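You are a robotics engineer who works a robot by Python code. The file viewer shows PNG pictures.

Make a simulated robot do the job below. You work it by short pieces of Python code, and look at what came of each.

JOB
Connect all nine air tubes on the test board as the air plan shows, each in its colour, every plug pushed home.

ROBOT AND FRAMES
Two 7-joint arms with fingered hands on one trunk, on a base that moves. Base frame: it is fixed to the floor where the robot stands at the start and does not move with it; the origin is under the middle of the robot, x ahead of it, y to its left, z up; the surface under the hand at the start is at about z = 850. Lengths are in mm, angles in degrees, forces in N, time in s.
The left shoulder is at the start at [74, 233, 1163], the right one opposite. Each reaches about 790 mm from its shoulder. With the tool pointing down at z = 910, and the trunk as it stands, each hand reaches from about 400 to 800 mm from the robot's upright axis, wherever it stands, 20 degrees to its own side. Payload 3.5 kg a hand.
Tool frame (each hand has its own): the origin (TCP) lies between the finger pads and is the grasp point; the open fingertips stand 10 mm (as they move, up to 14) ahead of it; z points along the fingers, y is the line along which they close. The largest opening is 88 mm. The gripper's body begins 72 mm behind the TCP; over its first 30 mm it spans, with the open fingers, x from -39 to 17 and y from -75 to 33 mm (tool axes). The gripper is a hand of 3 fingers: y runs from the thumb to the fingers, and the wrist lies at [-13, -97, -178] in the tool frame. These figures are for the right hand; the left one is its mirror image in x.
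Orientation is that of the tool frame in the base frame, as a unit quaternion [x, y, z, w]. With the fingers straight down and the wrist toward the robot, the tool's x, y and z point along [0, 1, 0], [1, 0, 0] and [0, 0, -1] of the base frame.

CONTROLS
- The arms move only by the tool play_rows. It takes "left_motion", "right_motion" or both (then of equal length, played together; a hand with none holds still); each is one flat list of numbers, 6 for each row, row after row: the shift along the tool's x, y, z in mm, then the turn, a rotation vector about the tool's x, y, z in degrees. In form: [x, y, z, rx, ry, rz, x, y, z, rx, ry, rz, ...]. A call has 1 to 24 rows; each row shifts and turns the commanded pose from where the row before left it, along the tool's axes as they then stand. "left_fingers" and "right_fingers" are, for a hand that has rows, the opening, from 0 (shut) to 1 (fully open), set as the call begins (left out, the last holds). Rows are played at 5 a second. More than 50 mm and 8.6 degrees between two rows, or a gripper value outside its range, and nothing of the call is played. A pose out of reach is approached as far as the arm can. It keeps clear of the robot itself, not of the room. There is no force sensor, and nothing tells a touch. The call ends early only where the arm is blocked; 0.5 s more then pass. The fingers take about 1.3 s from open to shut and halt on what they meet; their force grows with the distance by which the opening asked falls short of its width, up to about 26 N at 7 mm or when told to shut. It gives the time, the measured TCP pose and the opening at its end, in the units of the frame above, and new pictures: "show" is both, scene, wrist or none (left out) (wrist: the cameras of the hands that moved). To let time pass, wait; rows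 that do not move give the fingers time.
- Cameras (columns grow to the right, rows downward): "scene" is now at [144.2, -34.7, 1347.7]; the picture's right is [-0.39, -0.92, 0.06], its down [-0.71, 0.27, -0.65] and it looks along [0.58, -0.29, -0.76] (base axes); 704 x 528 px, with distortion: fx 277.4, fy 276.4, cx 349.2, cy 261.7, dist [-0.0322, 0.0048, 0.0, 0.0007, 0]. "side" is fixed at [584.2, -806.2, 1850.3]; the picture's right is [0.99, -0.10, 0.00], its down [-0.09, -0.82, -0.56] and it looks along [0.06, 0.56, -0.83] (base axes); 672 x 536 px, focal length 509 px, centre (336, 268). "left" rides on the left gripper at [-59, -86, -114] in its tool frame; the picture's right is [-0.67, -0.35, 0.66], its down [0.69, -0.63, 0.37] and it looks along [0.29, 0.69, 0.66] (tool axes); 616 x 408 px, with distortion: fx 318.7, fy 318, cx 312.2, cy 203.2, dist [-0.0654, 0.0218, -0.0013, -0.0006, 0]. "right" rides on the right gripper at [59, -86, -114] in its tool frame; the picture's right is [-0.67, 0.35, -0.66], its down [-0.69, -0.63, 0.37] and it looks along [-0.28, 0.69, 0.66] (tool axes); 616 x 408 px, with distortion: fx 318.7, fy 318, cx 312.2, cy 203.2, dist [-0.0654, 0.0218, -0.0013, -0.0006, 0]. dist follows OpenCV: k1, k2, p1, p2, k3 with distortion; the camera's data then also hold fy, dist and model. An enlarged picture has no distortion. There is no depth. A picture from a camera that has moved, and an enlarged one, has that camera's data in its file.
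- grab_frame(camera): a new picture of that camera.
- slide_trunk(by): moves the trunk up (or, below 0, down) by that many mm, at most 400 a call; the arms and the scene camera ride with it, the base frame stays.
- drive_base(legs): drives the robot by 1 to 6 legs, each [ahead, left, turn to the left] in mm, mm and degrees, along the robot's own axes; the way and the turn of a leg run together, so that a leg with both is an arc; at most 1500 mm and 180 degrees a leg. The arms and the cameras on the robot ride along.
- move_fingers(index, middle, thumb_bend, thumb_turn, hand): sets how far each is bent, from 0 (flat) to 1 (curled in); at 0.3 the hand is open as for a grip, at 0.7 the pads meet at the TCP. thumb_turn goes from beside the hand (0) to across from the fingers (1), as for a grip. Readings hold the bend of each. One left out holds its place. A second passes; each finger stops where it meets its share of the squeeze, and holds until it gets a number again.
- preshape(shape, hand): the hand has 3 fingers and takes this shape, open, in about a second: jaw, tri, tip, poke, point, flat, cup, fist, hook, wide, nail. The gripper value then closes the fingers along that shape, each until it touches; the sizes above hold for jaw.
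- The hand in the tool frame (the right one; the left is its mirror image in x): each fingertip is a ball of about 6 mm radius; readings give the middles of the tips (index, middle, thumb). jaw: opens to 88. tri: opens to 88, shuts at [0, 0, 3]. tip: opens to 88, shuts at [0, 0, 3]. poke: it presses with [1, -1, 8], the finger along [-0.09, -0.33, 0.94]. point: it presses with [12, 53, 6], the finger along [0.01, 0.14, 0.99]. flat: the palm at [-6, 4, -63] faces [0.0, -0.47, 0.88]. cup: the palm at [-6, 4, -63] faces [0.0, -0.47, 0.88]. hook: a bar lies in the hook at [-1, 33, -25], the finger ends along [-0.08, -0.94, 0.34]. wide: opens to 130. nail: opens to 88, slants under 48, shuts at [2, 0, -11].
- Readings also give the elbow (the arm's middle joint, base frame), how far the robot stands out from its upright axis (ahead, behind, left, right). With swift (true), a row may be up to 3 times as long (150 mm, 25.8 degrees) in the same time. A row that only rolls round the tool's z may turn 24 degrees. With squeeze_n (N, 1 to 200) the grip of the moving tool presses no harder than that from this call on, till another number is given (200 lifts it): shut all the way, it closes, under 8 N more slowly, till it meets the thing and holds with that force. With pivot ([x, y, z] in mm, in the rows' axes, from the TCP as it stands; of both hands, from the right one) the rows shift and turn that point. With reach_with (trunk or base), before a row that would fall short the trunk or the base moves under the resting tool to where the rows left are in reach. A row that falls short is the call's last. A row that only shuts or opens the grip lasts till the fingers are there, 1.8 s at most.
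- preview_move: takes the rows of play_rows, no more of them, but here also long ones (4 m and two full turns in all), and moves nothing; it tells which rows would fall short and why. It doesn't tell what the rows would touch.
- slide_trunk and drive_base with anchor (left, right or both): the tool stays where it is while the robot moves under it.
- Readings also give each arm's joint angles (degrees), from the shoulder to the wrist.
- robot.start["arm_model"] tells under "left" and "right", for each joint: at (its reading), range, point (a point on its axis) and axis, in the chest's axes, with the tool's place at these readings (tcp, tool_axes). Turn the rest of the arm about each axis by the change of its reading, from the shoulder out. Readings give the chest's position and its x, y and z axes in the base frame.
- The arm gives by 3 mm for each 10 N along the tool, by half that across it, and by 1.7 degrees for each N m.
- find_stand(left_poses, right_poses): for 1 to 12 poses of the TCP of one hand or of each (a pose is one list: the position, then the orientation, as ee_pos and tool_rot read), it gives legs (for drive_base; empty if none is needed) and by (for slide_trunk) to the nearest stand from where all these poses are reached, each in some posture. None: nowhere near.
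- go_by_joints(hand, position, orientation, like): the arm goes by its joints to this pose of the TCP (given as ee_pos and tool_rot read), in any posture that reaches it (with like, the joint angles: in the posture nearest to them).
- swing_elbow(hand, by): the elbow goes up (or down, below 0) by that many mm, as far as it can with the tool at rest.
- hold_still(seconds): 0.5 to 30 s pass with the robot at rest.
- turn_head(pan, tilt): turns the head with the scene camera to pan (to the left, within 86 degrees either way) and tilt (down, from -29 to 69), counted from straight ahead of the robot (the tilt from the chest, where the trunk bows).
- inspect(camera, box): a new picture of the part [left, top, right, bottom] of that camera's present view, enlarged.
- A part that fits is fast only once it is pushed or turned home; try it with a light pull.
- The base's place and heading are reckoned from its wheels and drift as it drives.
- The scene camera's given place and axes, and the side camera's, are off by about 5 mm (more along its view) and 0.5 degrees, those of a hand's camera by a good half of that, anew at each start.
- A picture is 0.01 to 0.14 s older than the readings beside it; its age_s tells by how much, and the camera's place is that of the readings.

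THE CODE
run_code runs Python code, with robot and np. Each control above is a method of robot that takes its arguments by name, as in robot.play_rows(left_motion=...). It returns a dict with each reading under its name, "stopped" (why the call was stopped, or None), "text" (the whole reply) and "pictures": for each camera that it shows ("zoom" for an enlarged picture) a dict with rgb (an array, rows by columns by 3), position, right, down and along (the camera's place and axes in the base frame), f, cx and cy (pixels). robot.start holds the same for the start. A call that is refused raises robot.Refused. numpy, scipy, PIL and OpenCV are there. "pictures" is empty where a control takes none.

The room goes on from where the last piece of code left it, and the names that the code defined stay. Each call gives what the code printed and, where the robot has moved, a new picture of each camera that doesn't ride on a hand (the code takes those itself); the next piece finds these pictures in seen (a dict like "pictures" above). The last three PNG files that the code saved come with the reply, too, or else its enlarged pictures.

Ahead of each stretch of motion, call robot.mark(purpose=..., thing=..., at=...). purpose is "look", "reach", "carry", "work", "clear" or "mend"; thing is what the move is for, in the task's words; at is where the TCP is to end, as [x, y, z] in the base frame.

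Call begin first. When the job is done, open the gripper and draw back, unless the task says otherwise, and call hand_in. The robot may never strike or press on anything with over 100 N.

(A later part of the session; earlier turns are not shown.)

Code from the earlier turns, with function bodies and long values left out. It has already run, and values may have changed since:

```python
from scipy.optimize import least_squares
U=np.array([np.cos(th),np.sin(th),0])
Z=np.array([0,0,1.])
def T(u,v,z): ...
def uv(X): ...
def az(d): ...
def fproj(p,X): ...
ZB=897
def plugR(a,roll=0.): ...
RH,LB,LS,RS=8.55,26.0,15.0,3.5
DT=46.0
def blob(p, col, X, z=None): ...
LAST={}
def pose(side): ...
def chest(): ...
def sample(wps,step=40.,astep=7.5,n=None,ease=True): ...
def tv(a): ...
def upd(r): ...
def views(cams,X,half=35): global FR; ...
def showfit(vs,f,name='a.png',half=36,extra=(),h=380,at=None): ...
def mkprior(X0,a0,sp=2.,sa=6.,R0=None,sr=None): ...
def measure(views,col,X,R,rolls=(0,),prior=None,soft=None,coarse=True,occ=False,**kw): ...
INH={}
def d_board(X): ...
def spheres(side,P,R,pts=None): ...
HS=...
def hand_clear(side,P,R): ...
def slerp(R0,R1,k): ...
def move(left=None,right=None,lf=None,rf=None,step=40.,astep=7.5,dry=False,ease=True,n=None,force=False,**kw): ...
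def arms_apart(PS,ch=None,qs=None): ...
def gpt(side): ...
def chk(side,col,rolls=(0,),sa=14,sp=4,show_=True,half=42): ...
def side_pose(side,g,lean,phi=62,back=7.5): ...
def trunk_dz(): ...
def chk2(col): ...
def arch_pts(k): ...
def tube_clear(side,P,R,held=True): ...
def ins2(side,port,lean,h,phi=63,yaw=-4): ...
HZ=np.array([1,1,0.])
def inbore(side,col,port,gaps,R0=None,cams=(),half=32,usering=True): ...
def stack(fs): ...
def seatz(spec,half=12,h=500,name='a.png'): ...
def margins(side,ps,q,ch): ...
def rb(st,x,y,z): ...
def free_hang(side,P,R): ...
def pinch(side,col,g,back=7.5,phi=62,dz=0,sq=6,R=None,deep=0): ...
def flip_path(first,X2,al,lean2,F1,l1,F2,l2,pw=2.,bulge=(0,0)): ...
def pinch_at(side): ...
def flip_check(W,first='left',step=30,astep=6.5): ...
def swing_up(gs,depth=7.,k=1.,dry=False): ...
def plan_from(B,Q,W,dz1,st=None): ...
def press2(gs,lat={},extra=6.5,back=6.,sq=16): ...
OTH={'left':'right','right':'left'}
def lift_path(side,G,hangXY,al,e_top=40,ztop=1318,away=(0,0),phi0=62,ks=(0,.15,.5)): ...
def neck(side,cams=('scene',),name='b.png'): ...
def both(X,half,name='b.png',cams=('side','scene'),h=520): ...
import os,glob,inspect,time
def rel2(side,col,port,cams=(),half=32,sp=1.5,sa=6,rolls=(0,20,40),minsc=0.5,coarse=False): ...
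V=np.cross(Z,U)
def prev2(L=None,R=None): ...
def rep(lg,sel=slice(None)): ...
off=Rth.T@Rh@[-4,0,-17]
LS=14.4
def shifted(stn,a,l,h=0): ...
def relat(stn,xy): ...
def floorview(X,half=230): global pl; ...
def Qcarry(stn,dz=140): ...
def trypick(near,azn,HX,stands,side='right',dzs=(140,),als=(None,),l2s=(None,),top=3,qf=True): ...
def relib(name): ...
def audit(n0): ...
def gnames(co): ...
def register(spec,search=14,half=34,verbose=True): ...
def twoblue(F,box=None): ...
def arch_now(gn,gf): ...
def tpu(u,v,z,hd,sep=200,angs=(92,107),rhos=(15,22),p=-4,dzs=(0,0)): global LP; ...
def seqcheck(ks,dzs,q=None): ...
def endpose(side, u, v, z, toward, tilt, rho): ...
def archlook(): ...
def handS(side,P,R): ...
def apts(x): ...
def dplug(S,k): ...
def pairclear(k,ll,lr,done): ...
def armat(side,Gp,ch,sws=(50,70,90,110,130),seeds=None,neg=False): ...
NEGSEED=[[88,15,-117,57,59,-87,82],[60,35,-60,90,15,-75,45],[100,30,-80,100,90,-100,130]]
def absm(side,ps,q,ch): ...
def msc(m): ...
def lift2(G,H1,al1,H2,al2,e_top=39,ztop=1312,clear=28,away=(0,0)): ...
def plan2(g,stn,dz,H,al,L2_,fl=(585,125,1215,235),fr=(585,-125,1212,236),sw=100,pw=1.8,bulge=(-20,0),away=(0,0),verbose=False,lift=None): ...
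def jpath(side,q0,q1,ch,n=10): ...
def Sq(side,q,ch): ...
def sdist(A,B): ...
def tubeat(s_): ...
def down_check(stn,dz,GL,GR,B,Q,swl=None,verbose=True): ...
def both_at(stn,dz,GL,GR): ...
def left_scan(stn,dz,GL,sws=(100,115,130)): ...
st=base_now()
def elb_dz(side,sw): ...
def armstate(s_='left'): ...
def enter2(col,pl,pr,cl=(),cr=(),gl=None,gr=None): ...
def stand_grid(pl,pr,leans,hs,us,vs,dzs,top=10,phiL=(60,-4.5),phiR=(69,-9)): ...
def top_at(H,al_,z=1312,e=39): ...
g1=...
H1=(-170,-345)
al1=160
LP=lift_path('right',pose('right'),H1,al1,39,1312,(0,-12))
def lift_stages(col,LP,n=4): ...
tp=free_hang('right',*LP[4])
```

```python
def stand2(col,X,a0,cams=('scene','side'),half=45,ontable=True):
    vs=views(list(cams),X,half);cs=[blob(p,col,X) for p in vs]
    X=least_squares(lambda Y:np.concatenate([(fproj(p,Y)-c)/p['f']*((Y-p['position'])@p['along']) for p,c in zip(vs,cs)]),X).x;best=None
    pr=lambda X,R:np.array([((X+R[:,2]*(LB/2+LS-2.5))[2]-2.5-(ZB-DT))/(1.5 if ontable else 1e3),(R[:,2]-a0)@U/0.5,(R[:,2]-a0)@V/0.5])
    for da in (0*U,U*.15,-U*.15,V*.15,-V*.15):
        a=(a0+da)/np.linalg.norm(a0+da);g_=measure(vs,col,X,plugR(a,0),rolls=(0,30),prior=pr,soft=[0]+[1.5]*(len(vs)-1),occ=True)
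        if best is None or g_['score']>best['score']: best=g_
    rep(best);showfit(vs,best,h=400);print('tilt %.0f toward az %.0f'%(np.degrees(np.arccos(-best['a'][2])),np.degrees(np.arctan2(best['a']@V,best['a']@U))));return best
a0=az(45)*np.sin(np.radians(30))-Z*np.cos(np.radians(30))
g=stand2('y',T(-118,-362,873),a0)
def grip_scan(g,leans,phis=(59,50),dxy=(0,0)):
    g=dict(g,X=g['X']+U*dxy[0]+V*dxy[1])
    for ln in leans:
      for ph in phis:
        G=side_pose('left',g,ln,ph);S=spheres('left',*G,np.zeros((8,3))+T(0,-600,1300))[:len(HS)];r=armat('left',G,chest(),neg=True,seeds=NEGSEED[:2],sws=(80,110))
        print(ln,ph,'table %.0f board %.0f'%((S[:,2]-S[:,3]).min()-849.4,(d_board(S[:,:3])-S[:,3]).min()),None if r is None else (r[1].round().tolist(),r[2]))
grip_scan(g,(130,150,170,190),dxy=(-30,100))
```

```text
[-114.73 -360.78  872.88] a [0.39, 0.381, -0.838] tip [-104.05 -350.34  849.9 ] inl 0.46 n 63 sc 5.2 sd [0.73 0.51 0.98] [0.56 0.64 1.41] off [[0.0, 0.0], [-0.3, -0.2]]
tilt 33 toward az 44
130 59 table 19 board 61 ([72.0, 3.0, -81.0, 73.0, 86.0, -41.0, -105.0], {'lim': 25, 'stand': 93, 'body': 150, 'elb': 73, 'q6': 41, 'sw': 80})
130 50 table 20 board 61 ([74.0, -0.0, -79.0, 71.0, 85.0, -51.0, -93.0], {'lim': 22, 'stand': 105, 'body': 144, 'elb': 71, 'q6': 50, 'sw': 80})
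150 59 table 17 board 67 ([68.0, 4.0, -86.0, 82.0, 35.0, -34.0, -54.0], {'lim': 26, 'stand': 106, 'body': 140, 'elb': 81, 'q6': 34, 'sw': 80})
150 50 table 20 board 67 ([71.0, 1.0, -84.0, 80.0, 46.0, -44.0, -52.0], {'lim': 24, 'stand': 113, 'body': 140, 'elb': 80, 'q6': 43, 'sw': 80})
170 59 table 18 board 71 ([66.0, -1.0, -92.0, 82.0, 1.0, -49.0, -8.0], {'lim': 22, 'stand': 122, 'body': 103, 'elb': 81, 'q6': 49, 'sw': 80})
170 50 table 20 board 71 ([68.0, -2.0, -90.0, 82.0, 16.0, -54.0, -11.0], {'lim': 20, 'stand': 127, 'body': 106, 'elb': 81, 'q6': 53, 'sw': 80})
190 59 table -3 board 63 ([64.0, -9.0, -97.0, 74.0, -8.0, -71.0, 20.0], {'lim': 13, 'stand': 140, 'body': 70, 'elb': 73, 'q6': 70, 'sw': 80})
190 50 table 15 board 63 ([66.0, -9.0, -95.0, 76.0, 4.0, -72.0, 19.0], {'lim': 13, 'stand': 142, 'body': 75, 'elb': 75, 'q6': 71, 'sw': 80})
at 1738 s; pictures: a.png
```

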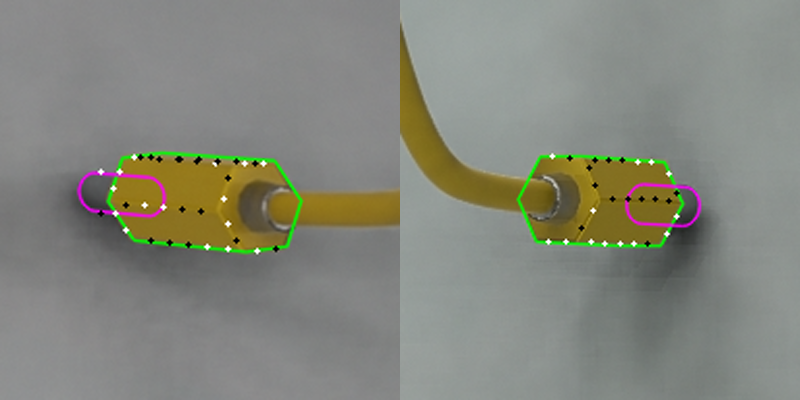

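```python
def second_check(g,L2_,al_,fr,fl,dxy=(0,0),Rtop=None,pw=1.7,verbose=True,ph=58):
    g=dict(g,X=g['X']+U*dxy[0]+V*dxy[1]);G=side_pose('left',g,L2_,ph);H=(G[0]-G[1][:,2]*20,G[1]);WT=(G[0]-G[1][:,2]*80+Z*50,G[1])
    P,R=pose('left');path=[(P*.4+WT[0]*.6-U*15+Z*20,slerp(R,G[1],.6)),WT,H,G]
    m,qG=absm('left',sample([pose('left')]+path,40,9),LAST['left_joint angles'],chest())
    W=flip_path('right',uv(G[0]+G[1]@gpt('left')),al_,L2_,rb(st,*fr[:3]),fr[3]+st[2],rb(st,*fl[:3]),fl[3]+st[2],pw=pw,bulge=(-20,0))
    Rt=Rtop or off(pose('right'),*dxy);m0,q1=margins('right',sample([pose('right'),Rt],40,9),LAST['right_joint angles'],chest())
    S0={'right':Rt,'left':G};N=max(len(sample([S0[k]]+W[k],40,9)) for k in W);PS={k:sample([S0[k]]+W[k],40,9,N) for k in W}
    ml,qa=absm('left',PS['left'],qG,chest());mr,qb=margins('right',PS['right'],q1,chest())
    print(L2_,dxy,'approach',tuple(m.values()),qG.round().tolist(),'flipL',tuple(ml.values()),'flipR',tuple(mr.values()),'apart %.0f'%arms_apart(PS,chest(),{'left':qG,'right':q1}))
    return path,W
FR=(535,-300,1225,211);FL=(580,-70,1225,220)
for dxy in ((0,0),(-25,70)):
    for L2_ in (150,160,170): second_check(g,L2_,165,FR,FL,dxy)
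```

```text
150 (0, 0) approach (1, 13, 73, 111, 78, 0, 49) [94.0, -22.0, -112.0, 49.0, 30.0, -13.0, -16.0] flipL (3, 12, 114, 125, 96, 0, 51) flipR (21, 70, 116, 315, 279, 0, 84) apart 100
160 (0, 0) approach (0, 26, 75, 112, 55, 2, 50) [89.0, -23.0, -109.0, 50.0, 15.0, -27.0, 3.0] flipL (1, 26, 112, 125, 91, 0, 52) flipR (21, 70, 116, 315, 279, 0, 84) apart 95
170 (0, 0) approach (0, 38, 80, 112, 38, 34, 48) [83.0, -23.0, -106.0, 48.0, 9.0, -39.0, 11.0] flipL (0, 38, 113, 125, 83, 14, 50) flipR (21, 70, 116, 315, 279, 0, 84) apart 89
150 (-25, 70) approach (19, 25, 73, 109, 76, 0, 75) [89.0, -4.0, -106.0, 75.0, 18.0, -25.0, -11.0] flipL (20, 22, 113, 117, 113, 0, 76) flipR (9, 69, 106, 315, 242, 0, 84) apart 96
160 (-25, 70) approach (16, 38, 75, 110, 47, 0, 76) [87.0, -7.0, -107.0, 76.0, 9.0, -39.0, 8.0] flipL (18, 35, 110, 119, 102, 0, 77) flipR (9, 69, 106, 315, 242, 0, 84) apart 90
170 (-25, 70) approach (12, 52, 82, 110, 21, 0, 75) [88.0, -11.0, -111.0, 75.0, 8.0, -52.0, 25.0] flipL (13, 49, 106, 119, 92, 0, 76) flipR (9, 69, 106, 315, 242, 0, 84) apart 84
at 1738 s; pictures: none, as the robot has not moved
```

```python
al=176
move(right=[top_at((-200,-285),170,1292),top_at((-192,-225),al,1293)],step=14);print(LAST['right_fingertips'])
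both(T(-135,-290,890),120)
```

```text
right t 1740.4 at [-242.04 -218.56 1288.5 ] miss [-0.87  0.02  0.86] 0.29 deg grip 0.0 q [ 71  80 -42 105 -42  95 160] elbow [-226. -558. 1258.]
[[3.1, 3.3, -10.7], [-7.1, -2.1, -47.0], [0.6, -10.9, -10.8]]
at 1741 s; pictures: scene, side, b.png
```

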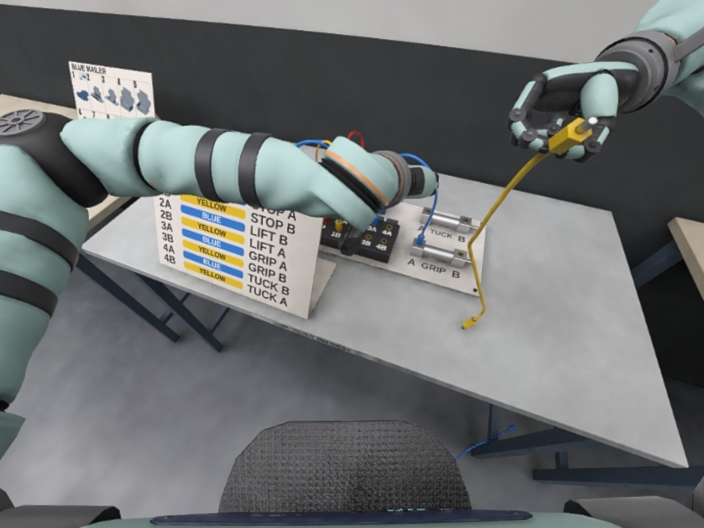

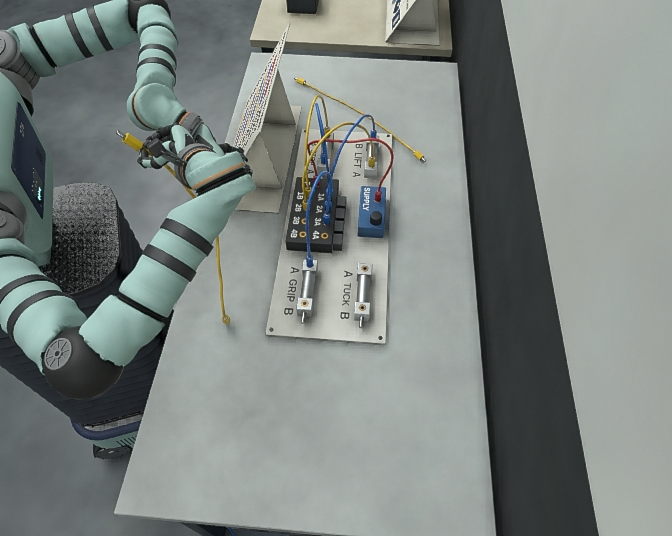

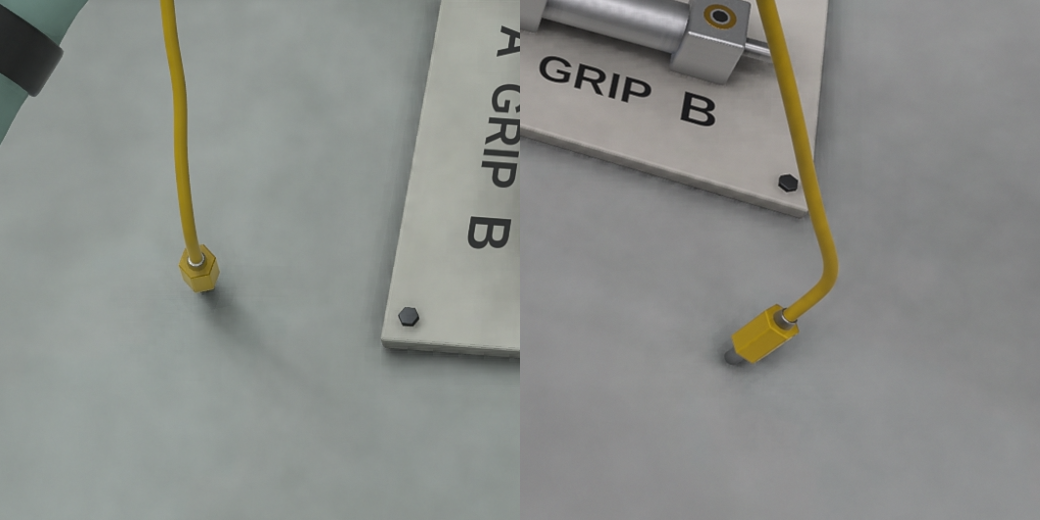

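```python
a0=az(110)*np.sin(np.radians(12))-Z*np.cos(np.radians(12))
g=stand2('y',T(-170,-303,875),a0)
def second_check(g,L2_,al_,fr,fl,pw=1.7,ph=58,back=55,upz=45):
    G=side_pose('left',g,L2_,ph);H=(G[0]-G[1][:,2]*20,G[1]);WT=(G[0]-G[1][:,2]*back+Z*upz,G[1])
    P,R=pose('left');path=[(P*.45+WT[0]*.55-U*10,slerp(R,G[1],.6)),WT,H,G];PA=sample([pose('left')]+path,40,9)
    m,qG=absm('left',PA,LAST['left_joint angles'],chest())
    W=flip_path('right',uv(G[0]+G[1]@gpt('left')),al_,L2_,rb(st,*fr[:3]),fr[3]+st[2],rb(st,*fl[:3]),fl[3]+st[2],pw=pw,bulge=(-20,0))
    S0={'right':pose('right'),'left':G};N=max(len(sample([S0[k]]+W[k],40,9)) for k in W);PS={k:sample([S0[k]]+W[k],40,9,N) for k in W};q1=np.array(LAST['right_joint angles'],float)
    ml,qa=absm('left',PS['left'],qG,chest());mr,qb=margins('right',PS['right'],q1,chest());S=spheres('left',*G,np.zeros((8,3))+T(0,-600,1300))[:len(HS)]
    print(L2_,'approach',tuple(m.values()),'apart %.0f'%arms_apart({'left':PA}),'table %.0f'%((S[:,2]-S[:,3]).min()-849.4),qG.round().tolist(),'flipL',tuple(ml.values()),'flipR',tuple(mr.values()),'apart %.0f'%arms_apart(PS,chest(),{'left':qG,'right':q1}))
    return path,W
for L2_ in (160,172,185): second_check(g,L2_,al,FR,FL)
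```

```text
[-165.99 -290.72  875.76] a [-0.133, 0.26, -0.957] tip [-169.62 -283.61  849.55] inl 0.70 n 64 sc 7.4 sd [0.67 0.44 1.02] [0.45 0.77 1.35] off [[0.0, 0.0], [-0.3, -0.3]]
tilt 17 toward az 117
Traceback (most recent call last):
  File "code804", line 12, in <module>
    for L2_ in (160,172,185): second_check(g,L2_,al,FR,FL)
                              ~~~~~~~~~~~~^^^^^^^^^^^^^^^^
  File "code804", line 7, in second_check
    W=flip_path('right',uv(G[0]+G[1]@gpt('left')),al_,L2_,rb(st,*fr[:3]),fr[3]+st[2],rb(st,*fl[:3]),fl[3]+st[2],pw=pw,bulge=(-20,0))
                                                                 ~~^^^^
KeyError: slice(None, 3, None)
at 1741 s; pictures: a.png
```

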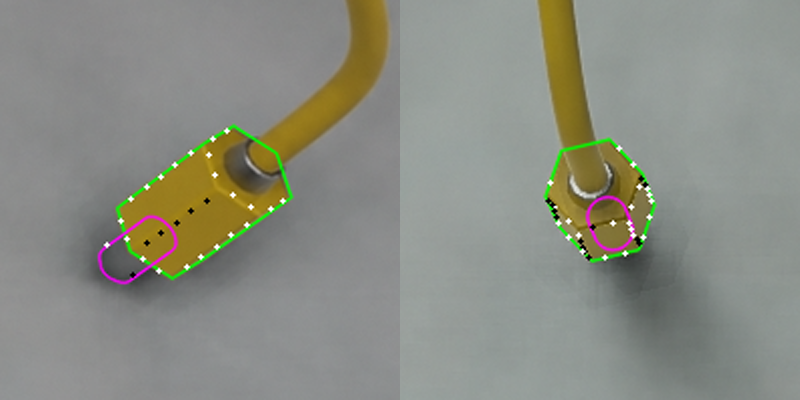

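```python
FINR=(535,-300,1225,211);FINL=(580,-70,1225,220)
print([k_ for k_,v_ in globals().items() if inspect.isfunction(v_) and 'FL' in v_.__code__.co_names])
for L2_ in (160,172,185): second_check(g,L2_,al,FINR,FINL)
```

```text
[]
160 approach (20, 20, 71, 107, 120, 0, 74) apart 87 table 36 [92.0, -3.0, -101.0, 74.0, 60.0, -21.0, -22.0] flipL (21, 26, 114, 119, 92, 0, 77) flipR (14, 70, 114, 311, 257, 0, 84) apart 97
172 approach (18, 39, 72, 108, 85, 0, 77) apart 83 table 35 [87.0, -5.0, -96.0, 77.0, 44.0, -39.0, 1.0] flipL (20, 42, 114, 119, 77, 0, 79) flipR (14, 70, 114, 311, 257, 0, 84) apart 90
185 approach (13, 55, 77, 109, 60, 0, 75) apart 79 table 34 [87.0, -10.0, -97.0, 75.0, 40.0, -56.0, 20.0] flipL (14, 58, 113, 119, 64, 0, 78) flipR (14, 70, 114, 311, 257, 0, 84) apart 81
at 1741 s; pictures: none, as the robot has not moved
```

```python
L2=175.
path,W=second_check(g,L2,al,FINR,FINL,back=60,upz=35);path[0]=(path[0][0]-U*12,path[0][1])
robot.mark(purpose='reach',thing='yellow tube (3B - GRIP B), second plug',at=path[-1][0].tolist())
def hover2(col,g,cams=('scene','side')):
    vs=views(['left']+list(cams),g['X'],35);g2=measure(vs,col,g['X'],g['R'],prior=mkprior(g['X'],g['a'],3,6),soft=[0]+[1.5]*(len(vs)-1),occ=True);rep(g2);showfit(vs,g2,h=400);return g2
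move(left=path[:3],step=28)
g0=g;g=hover2('y',g);dd=np.linalg.norm(g['X']-g0['X']);print('shift',tv(g['X']-g0['X']))
if dd<3 and g['inl']>0.55:
    G=side_pose('left',g,L2,59)
    g2=pinch('left','y',g,R=G[1],sq=12,deep=1.5);neck('left',cams=('scene',))
```

```text
175.0 approach (17, 43, 73, 108, 74, 0, 77) apart 83 table 34 [87.0, -6.0, -97.0, 77.0, 42.0, -43.0, 6.0] flipL (19, 45, 114, 119, 74, 0, 79) flipR (14, 70, 114, 311, 257, 0, 84) apart 89
left t 1744.5 at [-171.89 -299.25  901.9 ] miss [-1.12  1.12 -1.21] 0.14 deg grip 21.8 q [ 86  -4 -93  83  42 -50   7] elbow [-342.   44. 1146.]
 [-167.04 -291.41  876.83] a [-0.136, 0.251, -0.958] tip [-170.77 -284.53  850.57] inl 0.64 n 64 sc 13.2 sd [0.6  0.44 0.39] [0.34 0.95 1.22] off [[0.0, 0.0], [0.0, -0.0], [1.2, -0.7]]
shift [-1.06 -0.69  1.07]
left t 1745.5 at [-155.58 -299.21  890.1 ] miss [-0.4   0.01 -0.54] 0.39 deg grip 21.8 q [ 83  -5 -93  78  40 -46   3] elbow [-344.   41. 1132.]
[[-4.2, 5.4, -10.1], [7.3, -2.8, -42.7], [-2.3, -10.3, -10.8]]
 [-167.64 -290.04  875.55] a [-0.162, 0.337, -0.927] tip [-172.09 -280.81  850.14] inl 1.00 n 28 sc 13.7 sd [0.78 0.74 0.26] [2.52 1.24 1.31] off [[0.0, 0.0]]
  centre [-20.79  -4.13   0.63] phi 61.3 yaw -5.0 off-flat 21 tips in plug [[-7.9, -0.1, -20.5], [7.7, -2.5, -21.1]] inl 1.00 n 28
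  tube at [-2.4 -2.3 -9.4]
at 1747 s; pictures: scene, side, a.png, b.png
```

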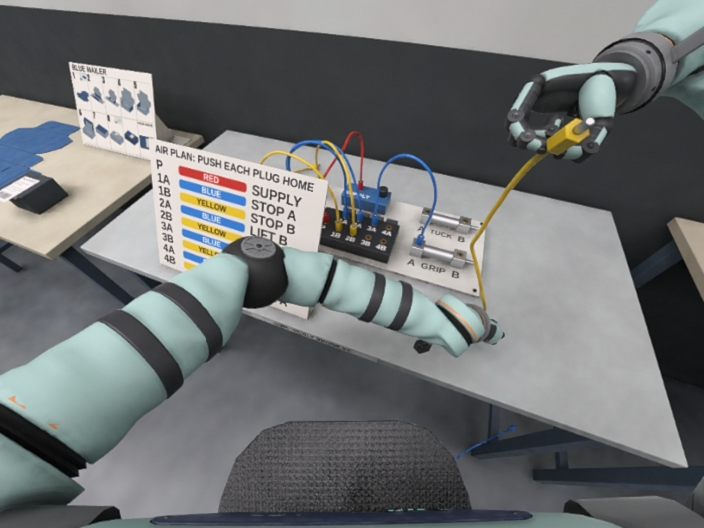

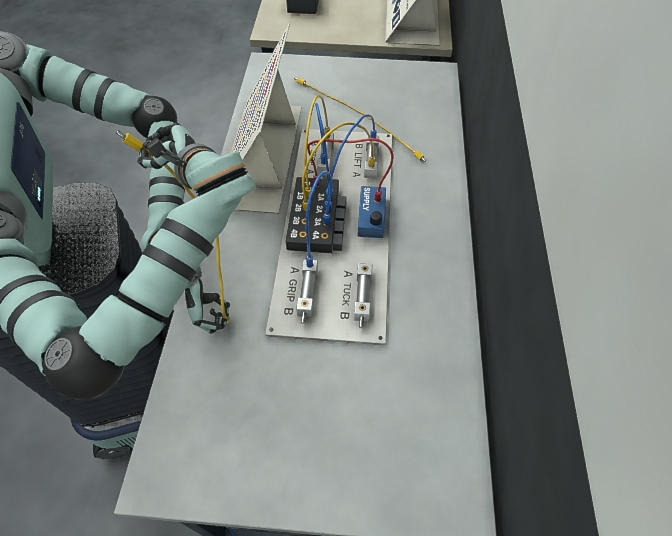

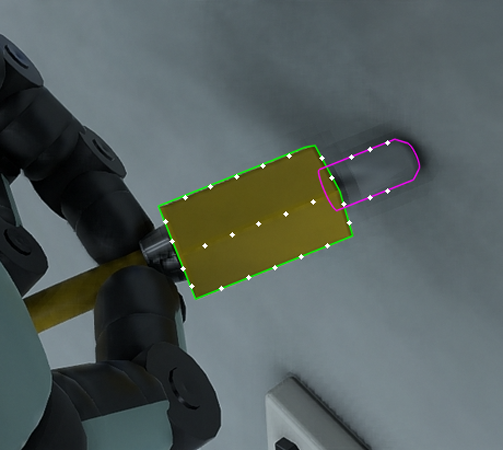

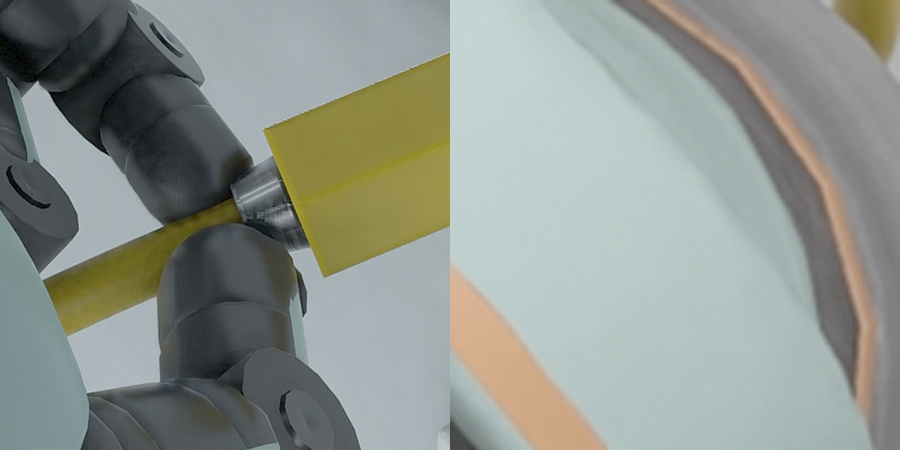

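```python
gs=chk2('y')
def do_flip(col,al_,L2_,fr,fl,thing,pw=1.7,minclear=30):
    W=flip_path('right',pinch_at('left'),al_,L2_,rb(st,*fr[:3]),fr[3]+st[2],rb(st,*fl[:3]),fl[3]+st[2],pw=pw,bulge=(-20,0))
    PS=flip_check(W,first='right');t=prev2(W['left'],W['right']);tc={s_:min(min(v[0] for v in tube_clear(s_,*p).values()) for p in PS[s_]) for s_ in PS};print(t,tc)
    if t.startswith('every') and min(tc.values())>minclear:
        robot.mark(purpose='carry',thing=thing,at=W['left'][-1][0].tolist())
        move(left=W['left'],right=W['right'],step=30,astep=6.5);gs=chk2(col);armstate();return gs
do_flip('y',al,L2,FINR,FINL,'yellow tube (3B - GRIP B)');
```

```text
left a [-0.18, 0.34, -0.92]  centre [-20.65  -3.83   0.91] phi 62.4 yaw -5.2 off-flat 22 tips in plug [[-7.6, -0.9, -20.4], [8.0, -3.2, -21.0]] inl 0.96 n 28
right a [-0.63, -0.05, 0.77]  centre [23.08 -5.41 -2.85] phi 74.1 yaw -5.6 off-flat 29 tips in plug [[-1.6, 6.7, -22.1], [5.3, -5.9, -23.2]] inl 0.94 n 31
sim left rows 24 stand 119 table 40 board 84 lim 19 body 72 err 0.2 dq 7 (part 14) q [  86.    4.  -40.   79.   40. -114.   24.] sw 58
sim right rows 24 stand 306 table 333 board 311 lim 13 body 254 err 0.2 dq 7 (part 15) q [ 66.  85. -45.  85. -49.  75.  24.] sw 82
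arms apart 88
left {'lim': 19, 'q6': -116, 'q6max': 0, 'stand': 119, 'body': 72, 'err': 0, 'elb': 79}
right {'lim': 13, 'q6': 70, 'q6max': 114, 'stand': 306, 'body': 254, 'err': 0, 'elb': 85}
   0 chord 448 top 1315 hands 31 22 torque right phi 8 all 10; other phi -0 all 5 miss 2.6
   4 chord 420 top 1336 hands 31 23 torque right phi 8 all 8; other phi -7 all 7 miss 4.4
   8 chord 355 top 1319 hands 30 22 torque right phi 6 all 7; other phi -13 all 14 miss 4.7
   12 chord 312 top 1319 hands 31 21 torque right phi 6 all 8; other phi -12 all 14 miss 4.5
   16 chord 248 top 1330 hands 31 23 torque right phi 5 all 9; other phi -14 all 15 miss 4.3
   20 chord 228 top 1353 hands 31 22 torque right phi 5 all 9; other phi -10 all 11 miss 3.7
   23 chord 240 top 1372 hands 30 21 torque right phi 4 all 6; other phi -4 all 6 miss 3.3
every row is in reach {'left': 79, 'right': 166}
left t 1752.6 at [ -25.9  -28.5 1223. ] miss [0.41 1.17 0.46] 0.39 deg grip 0.0 q [  86    4  -38   80   40 -116   23] elbow [-334.   86. 1177.]
right t 1752.6 at [  10.21 -257.62 1221.4 ] miss [-0.58  0.32 -1.14] 0.34 deg grip 0.0 q [ 67  86 -47  85 -48  75  23] elbow [-247. -586. 1257.]
left a [-0.17, 0.03, -0.98]  centre [-20.58  -6.01   0.17] phi 65.2 yaw -9.4 off-flat 29 tips in plug [[-7.3, -2.3, -20.4], [7.7, -2.6, -21.3]] inl 0.86 n 29
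right a [-0.0, -0.24, -0.97]  centre [22.7  -6.26 -3.08] phi 73.1 yaw -8.5 off-flat -9 tips in plug [[2.3, 6.1, -22.2], [0.0, -8.1, -22.4]] inl 0.88 n 40
left sw 56 stand 127
at 1753 s; pictures: scene, side, a.png
```

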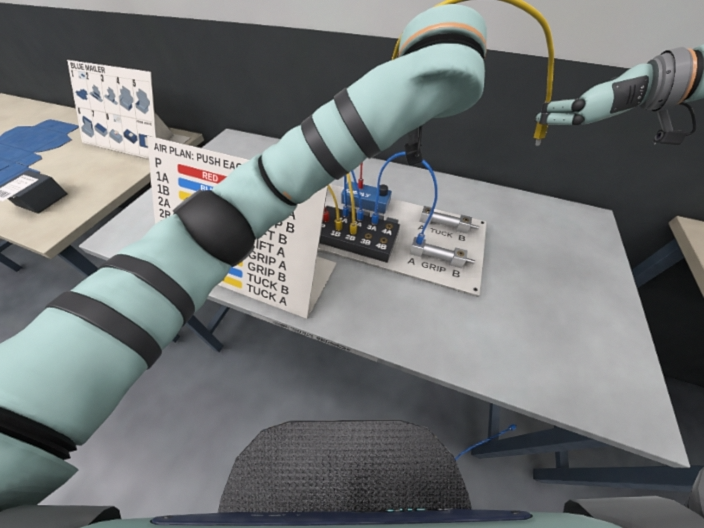

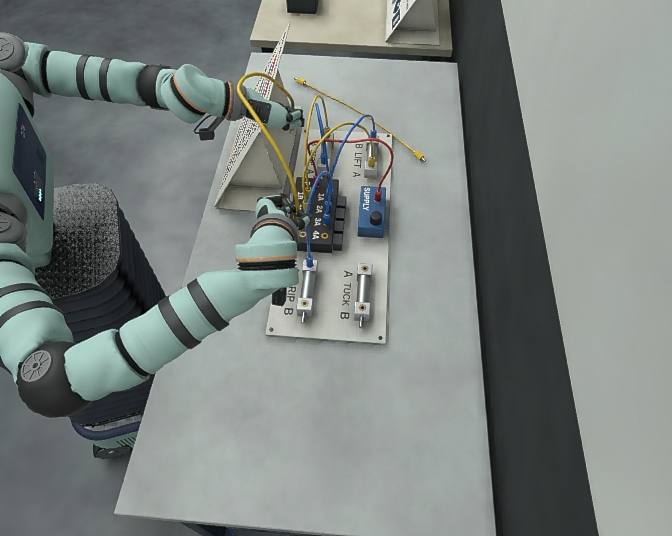

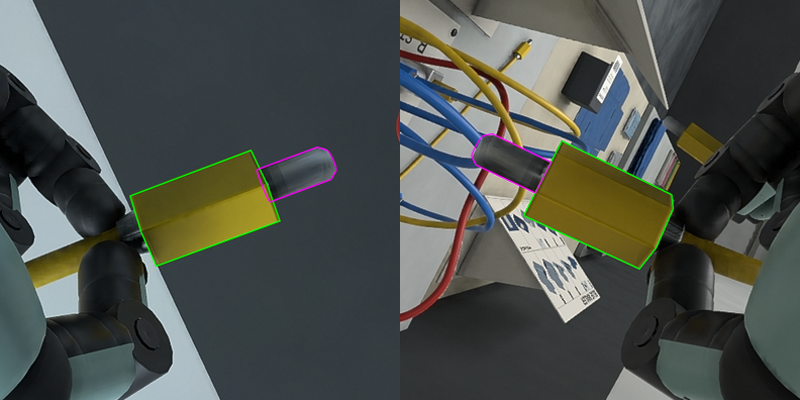

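```python
Bp={s_:pose(s_) for s_ in OTH}
qL1,up=elb_dz('left',108);print(qL1.round(),up)
Q={'left':qL1,'right':np.array(LAST['right_joint angles'],float)}
for ll,lr in ((243,232),(250,225)):
    GL=ins2('left','3B',ll,6,63,-8);GR=ins2('right','GRIPB',lr,6,68,-7)
    WD={'left':[off(GL,-10,-14,z=1130),off(GL,-8,-12,z=1030),off(GL,-2,-3,dz=30),GL],'right':[off(GR,0,-20,z=1130),off(GR,0,-12,z=1030),off(GR,0,-3,dz=30),GR]}
    print(ll,lr);PS=plan_from(Bp,Q,WD,trunk_dz())
    SL=[handS('left',*p) for p in PS['left']];A_=arch_pts(('3A','GRIPA'))
    print([int((np.linalg.norm(S[:,None,:3]-A_[None],axis=2).min(1)-S[:,3]-3).min()) for S in SL])
```

```text
[112.  21. -78.  80.  70. -98.  46.] 142.47786937502627
243 232
left down {'lim': 25, 'q6': -102, 'q6max': 0, 'stand': 63, 'body': 158, 'err': 0, 'elb': 60} [  85.    2. -103.   60.   36.  -86.   76.] board 13 (part 15) stand 92
   tubes {'P': (107, 14), '1A': (81, 10), '1B': (62, 14), '2B': (25, 14), '2A': (50, 15), '3A': (21, 9)}
right down {'lim': 54, 'q6': 58, 'q6max': 72, 'stand': 265, 'body': 285, 'err': 0, 'elb': 72} [ 37.  61. -47.  72. -37.  61. -12.] board 22 (part 14) stand 299
   tubes {'P': (323, 10), '1A': (278, 10), '1B': (281, 10), '2B': (241, 10), '2A': (245, 15), '3A': (72, 10)}
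apart 128 rows 13
[90, 72, 57, 47, 30, 21, 24, 29, 37, 37, 32, 27, 25]
250 225
left down {'lim': 20, 'q6': -108, 'q6max': 0, 'stand': 70, 'body': 146, 'err': 0, 'elb': 51} [  85.   -3. -104.   51.   43.  -90.   78.] board 11 (part 15) stand 106
   tubes {'P': (109, 14), '1A': (79, 10), '1B': (65, 14), '2B': (27, 14), '2A': (48, 15), '3A': (19, 9)}
right down {'lim': 48, 'q6': 46, 'q6max': 70, 'stand': 252, 'body': 287, 'err': 0, 'elb': 79} [ 32.  62. -44.  79. -33.  49.  -6.] board 21 (part 14) stand 297
   tubes {'P': (321, 10), '1A': (275, 10), '1B': (279, 10), '2B': (239, 10), '2A': (243, 15), '3A': (69, 10)}
apart 111 rows 13
[90, 72, 57, 46, 28, 18, 22, 26, 34, 34, 30, 25, 23]
at 1753 s; pictures: none, as the robot has not moved
```

```python
ll,lr=243,232
GL=ins2('left','3B',ll,6,63,-8);GR=ins2('right','GRIPB',lr,6,68,-7)
robot.mark(purpose='carry',thing='yellow tube (3B - GRIP B)',at=GL[0].tolist())
upd(robot.swing_elbow(hand='left',by=140))
move(left=[off(GL,-14,-14,z=1130),off(GL,-12,-12,z=1040),off(GL,-5,-7,dz=50)],right=[off(GR,0,-20,z=1130),off(GR,0,-12,z=1040),off(GR,0,-6,dz=50)],step=25,astep=6);armstate()
gs=chk2('y')
def phiyaw(s_):
    a=INH[s_][1][:,2];return np.degrees(np.arctan2(abs(a[0]),a[2])),np.degrees(np.arcsin(a[1]))
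pl,yl=phiyaw('left');pr_,yr=phiyaw('right');print(pl,yl,pr_,yr)
GL=ins2('left','3B',ll,6,min(pl,65),yl*.9);GR=ins2('right','GRIPB',lr,6,min(pr_,70),yr*.9)
for s_,G_ in (('left',GL),('right',GR)): print(hand_clear(s_,*off(G_,0,0,dz=-24)),min(tube_clear(s_,*G_).values()))
if all(g_['inl']>0.6 for g_ in gs.values()):
    move(left=[off(GL,-1,-2,dz=22),GL],right=[off(GR,0,-2,dz=22),GR],step=16,astep=4);armstate()
    gl,gr=stack([lambda:rel2('left','y','3B',['right']),lambda:rel2('right','y','GRIPB',['scene'])])
```

```text
left t 1757.2 at [ -23.45  -18.01 1000.  ] miss [-0.12  1.15  2.19] 0.53 deg grip 0.0 q [ 92   9 -97  74  44 -97  76] elbow [-335.  102. 1194.]
right t 1757.2 at [   7.16 -238.11  997.9 ] miss [1.62 0.46 0.74] 0.27 deg grip 0.1 q [ 36  70 -42  84 -37  58  -1] elbow [-257. -581. 1131.]
left sw 110 stand 84
left a [-0.12, -0.06, -0.99]  centre [-21.56  -7.49  -1.72] phi 69.5 yaw -13.0 off-flat -21 tips in plug [[-5.3, 3.9, -21.7], [3.8, -7.2, -21.0]] inl 0.97 n 38
right a [-0.03, -0.1, -0.99]  centre [22.82 -6.21 -3.16] phi 73.4 yaw -9.3 off-flat 4 tips in plug [[0.5, 5.5, -21.6], [1.3, -8.1, -20.8]] inl 0.97 n 40
69.48973478656933 -12.959599159548091 73.44524234623373 -9.252614405547087
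board 12 (part 15) stand 95 (23, 14)
board 19 (part 14) stand 301 (74, 10)
left t 1758.7 at [-17.11 -10.09 946.9 ] miss [ 0.29 -0.43 -1.72] 0.44 deg grip 0.0 q [  87    4 -102   64   38  -95   82] elbow [-340.   83. 1154.]
right t 1758.7 at [   4.05 -234.91  946.7 ] miss [-1.36 -0.61 -1.06] 0.34 deg grip 0.1 q [ 34  64 -44  77 -36  61 -10] elbow [-256. -565. 1095.]
left sw 112 stand 67
  ring left (array([-1.07, -0.69]), 0.75)
  ring right (array([2.33, 0.84]), 0.35)
 [-24.66 -17.66 926.35] a [-0.036, -0.047, -0.998] tip [-25.64 -18.96 899.  ] inl 0.86 n 78 sc 26.5 sd [0.44 0.33 0.07] [0.4  0.32 0.69] off [[0.0, 0.0], [-0.2, -0.5]]
  centre [-21.39  -7.44  -1.59] phi 68.1 yaw -12.3 off-flat -21 tips in plug [[-5.1, 4.3, -21.5], [3.9, -6.8, -21.0]] inl 0.86 n 78
tip - port [0.36 1.04 3.64] gap 18.0 reading error [-0.34  0.95 -0.77]
  ring right (array([ 0.  , -1.45]), 0.86)
  ring scene (array([0.  , 0.17]), 0.95)
 [   0.8  -244.79  926.3 ] a [-0.022, -0.05, -0.999] tip [   0.19 -246.15  898.94] inl 0.82 n 45 sc 19.5 sd [0.14 0.65 0.07] [0.61 0.78 0.73] off [[0.0, 0.0], [-0.0, 0.0]]
  centre [22.71 -5.98 -2.81] phi 72.9 yaw -9.2 off-flat 3 tips in plug [[0.7, 5.3, -21.6], [1.4, -8.3, -20.8]] inl 0.82 n 45
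tip - port [ 0.19 -0.15  5.57] gap 20.0 reading error [ 1.32 -0.02  0.61]
at 1759 s; pictures: scene, side, a.png
```

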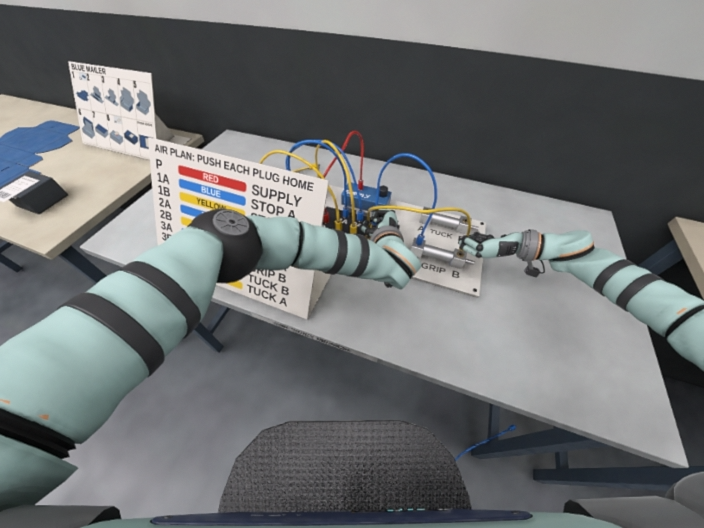

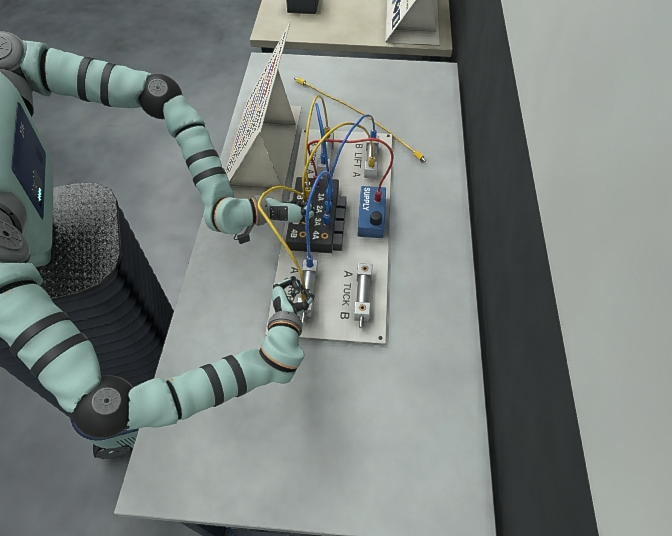

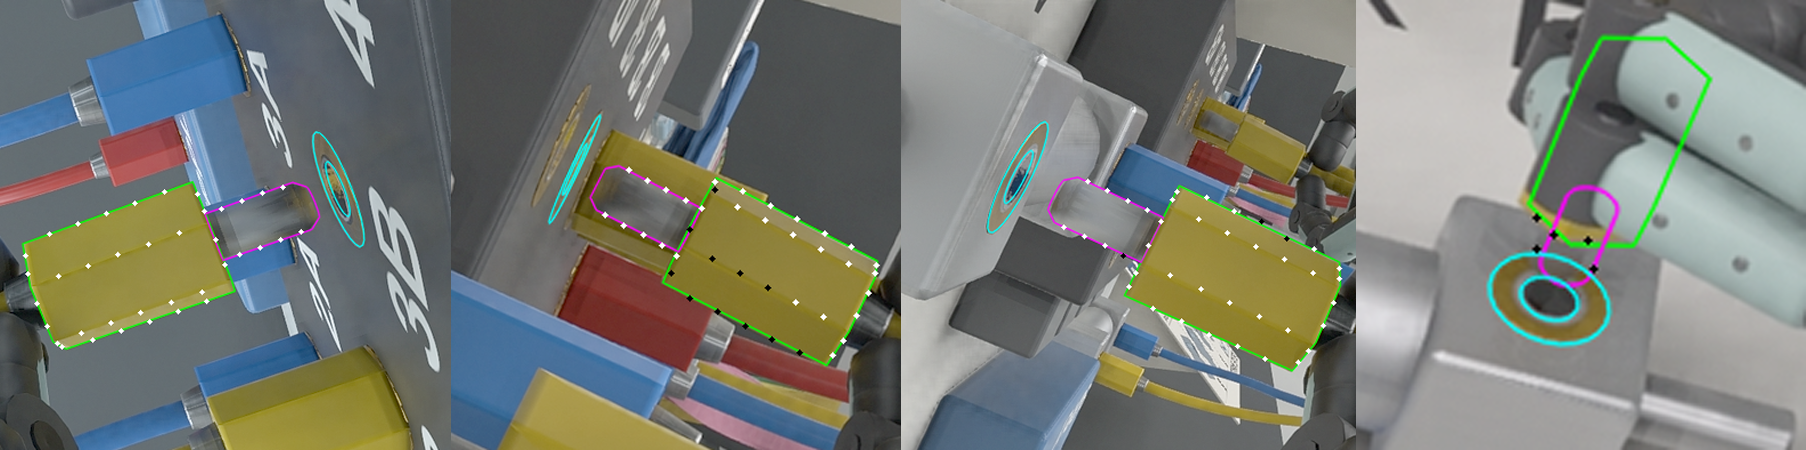

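```python
robot.mark(purpose='work',thing='yellow tube: plugs into 3B and GRIP B',at=off(GL,0,0,dz=-19)[0].tolist())
gl,gr=enter2('y','3B','GRIPB',['right'],['scene'],gl,gr)
import shutil;shutil.copy('a.png','b.png')
if all(g_['d'][2]<-1.7 and np.linalg.norm(g_['d']*HZ)<1.5 for g_ in (gl,gr)):
    swing_up({'left':gl,'right':gr},k=0.7)
    gl,gr=stack([lambda:inbore('left','y','3B',(7,5.5,8.5)),lambda:inbore('right','y','GRIPB',(7,5.5,8.5))]);armstate()
```

```text
t 1759.4 left asked [-0.4 -1.  -1.6] went [ 0.3 -2.2 -1.1] [[-3.6, 3.6, -10.0], [-1.4, -10.5, -11.2]]
t 1759.4 right asked [-0.2  0.2 -3.6] went [ 0.9  0.6 -4.2] [[3.3, 2.7, -9.2], [2.4, -10.8, -11.0]]
  ring left (array([-1.62, -1.36]), 0.73)
  ring right (array([1. , 1.6]), 0.33)
 [-24.62 -19.08 924.92] a [-0.038, -0.05, -0.998] tip [-25.66 -20.45 897.58] inl 0.83 n 81 sc 25.8 sd [0.43 0.32 0.07] [0.39 0.33 0.71] off [[0.0, 0.0], [-0.8, -0.0]]
  centre [-21.41  -7.39  -1.53] phi 68.3 yaw -12.4 off-flat -21 tips in plug [[-5.2, 4.2, -21.6], [3.8, -7.0, -21.0]] inl 0.83 n 81
tip - port [ 0.34 -0.45  2.21] gap 16.6 reading error [-0.66  1.71 -1.06]
  ring right (array([-0.88, -0.45]), 0.87)
  ring scene (array([0.05, 0.22]), 0.96)
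 [   0.35 -244.06  922.47] a [-0.022, -0.04, -0.999] tip [  -0.26 -245.16  895.1 ] inl 0.84 n 45 sc 19.0 sd [0.14 0.52 0.07] [0.58 0.73 0.73] off [[0.0, 0.0], [-0.0, -0.0]]
  centre [22.69 -5.8  -2.7 ] phi 72.5 yaw -8.9 off-flat 3 tips in plug [[0.7, 5.2, -21.5], [1.4, -8.4, -20.8]] inl 0.84 n 45
tip - port [-0.26  0.84  1.73] gap 16.1 reading error [ 0.04 -0.14  0.98]
t 1760.4 left asked [-0.2  0.3 -4.7] went [-2.2  1.8 -4.4] [[-3.6, 3.6, -10.0], [-1.4, -10.5, -11.2]]
t 1760.4 right asked [ 0.2 -0.6 -4.2] went [-1.1 -0.8 -4.5] [[2.8, 4.3, -10.4], [2.4, -10.8, -11.0]]
  ring left (array([-1.22,  0.51]), 0.83)
  ring right (array([3.45, 2.55]), 0.33)
 [-25.92 -18.99 920.36] a [-0.042, -0.054, -0.998] tip [-27.07 -20.48 893.02] inl 0.82 n 80 sc 24.9 sd [0.43 0.32 0.07] [0.4  0.32 0.73] off [[0.0, 0.0], [-1.1, -0.3]]
  centre [-21.36  -7.33  -1.58] phi 68.7 yaw -12.5 off-flat -21 tips in plug [[-5.2, 4.0, -21.5], [3.8, -7.1, -20.9]] inl 0.82 n 80
tip - port [-1.07 -0.48 -2.34] gap 12.0 reading error [ 0.17  0.   -1.31]
  ring right (array([-0.62, -1.43]), 0.91)
  ring scene (array([-0.17,  0.12]), 0.94)
 [   0.4  -245.24  918.17] a [-0.011, -0.045, -0.999] tip [   0.11 -246.48  890.8 ] inl 0.91 n 44 sc 18.5 sd [0.13 0.49 0.06] [0.83 0.27 0.72] off [[0.0, 0.0], [-0.0, 0.0]]
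  centre [22.7  -6.12 -2.89] phi 72.3 yaw -9.6 off-flat -1 tips in plug [[6.5, 2.1, -22.7], [-6.6, -5.1, -20.7]] inl 0.91 n 44
tip - port [ 0.11 -0.48 -2.57] gap 11.8 reading error [ 1.04 -0.11  1.16]
left turn 2.8 pushed home: board 15 (part 15) stand 99
sim left rows 4 stand 65 table 25 board 15 lim 23 body 151 err 0.1 dq 3 (part 15) q [  84.   -0. -105.   58.   35.  -93.   83.] sw 112
right turn 1.9 pushed home: board 17 (part 14) stand 304
sim right rows 4 stand 256 table 17 board 17 lim 69 body 282 err 0.3 dq 2 (part 14) q [ 33.  59. -44.  71. -36.  65. -17.] sw 83
left 3B gap 9.7 a [0.026, -0.01, -1.0] soft [0.8]  centre [-20.47  -7.21  -1.45] phi 67.7 yaw -10.5 off-flat -21 tips in plug [[1.7, 8.4, -21.3], [-4.0, -6.2, -20.4]] inl 0.83 n 36
right GRIPB gap 9.4 a [0.026, -0.019, -0.999] soft [0.15]  centre [21.11 -6.6  -3.26] phi 71.5 yaw -11.0 off-flat -1 tips in plug [[6.6, 2.4, -21.3], [-6.4, -4.9, -19.0]] inl 0.93 n 40
left sw 112 stand 68
at 1762 s; pictures: scene, side, b.png, a.png
```

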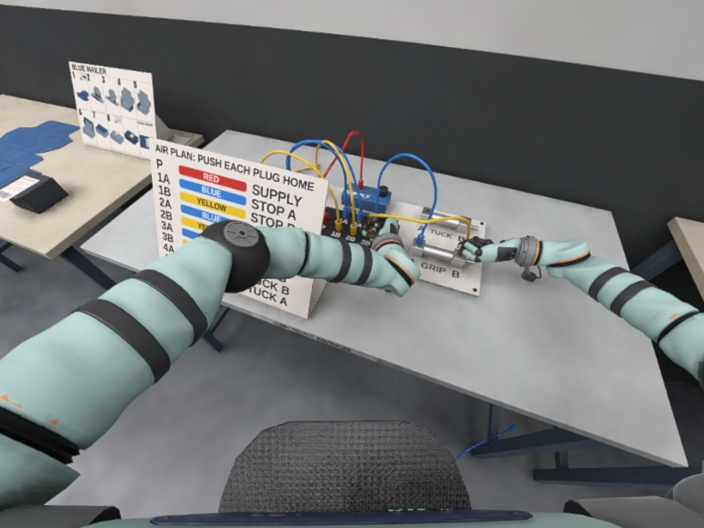

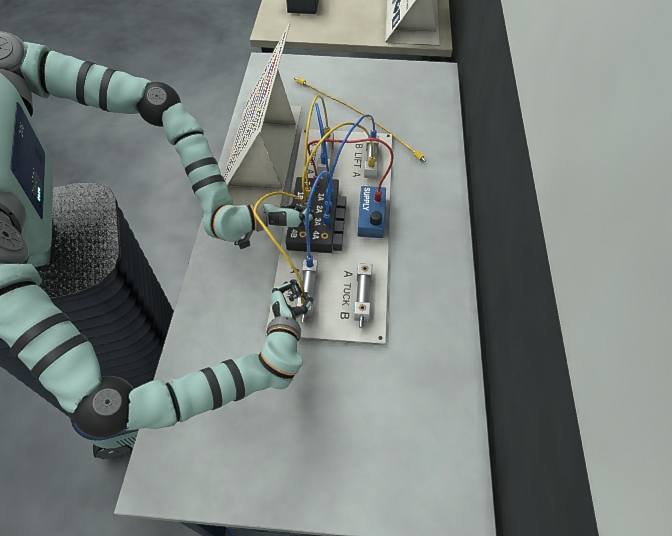

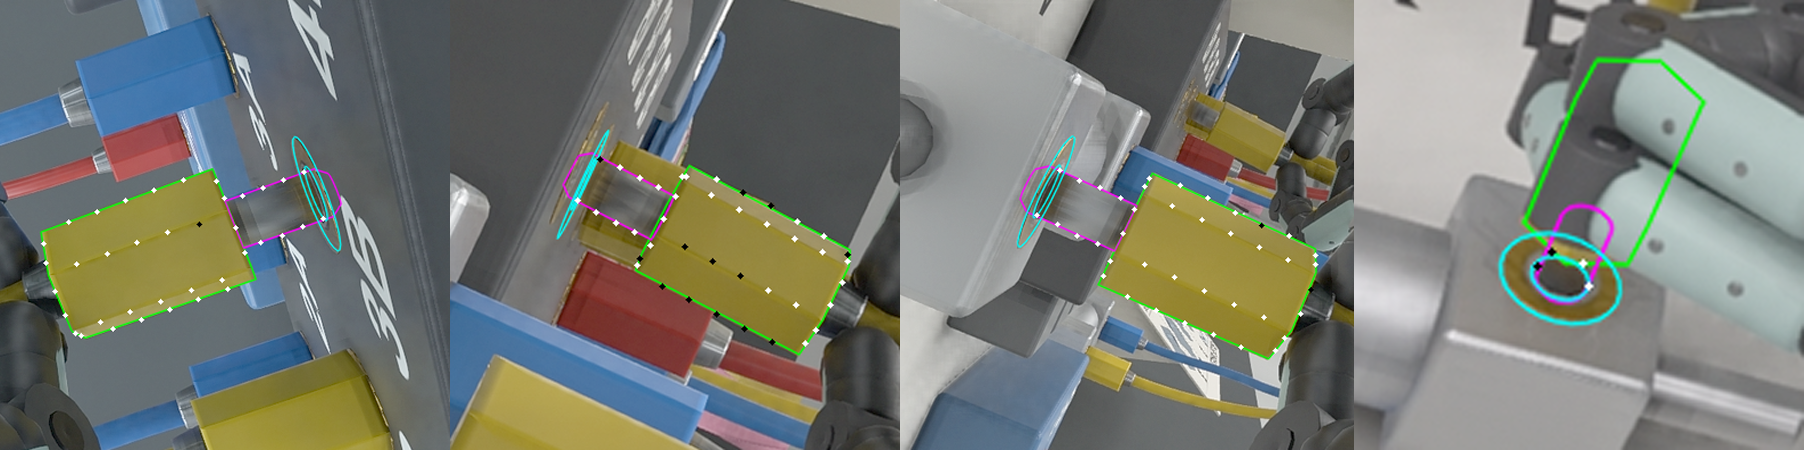

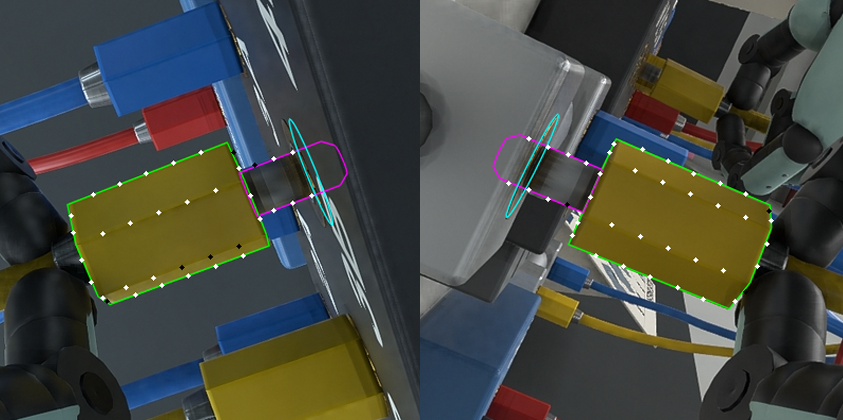

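```python
press2({'left':gl,'right':gr},lat={'left':(gl['a']*HZ)*20,'right':(gr['a']*HZ)*15},extra=6.)
seatz([('left','3B'),('right','GRIPB'),('right','3B'),('left','3A')],half=14,h=400,name='b.png')
print(uv(pose('left')[0]),uv(pose('right')[0]))
```

```text
t 1763.5 left asked [ 0.5 -0.2 -9.7] went [ 0.1 -0.6 -7.8] [[-3.0, 5.0, -9.9], [-1.4, -10.5, -11.2]]
t 1763.5 right asked [ 0.4 -0.3 -9.4] went [  0.4  -0.5 -10.1] [[2.8, 4.3, -10.4], [0.5, -10.5, -11.6]]
[-20.21 -13.3  929.8 ] [   3.6  -236.43  925.5 ]
at 1764 s; pictures: scene, side, b.png
```

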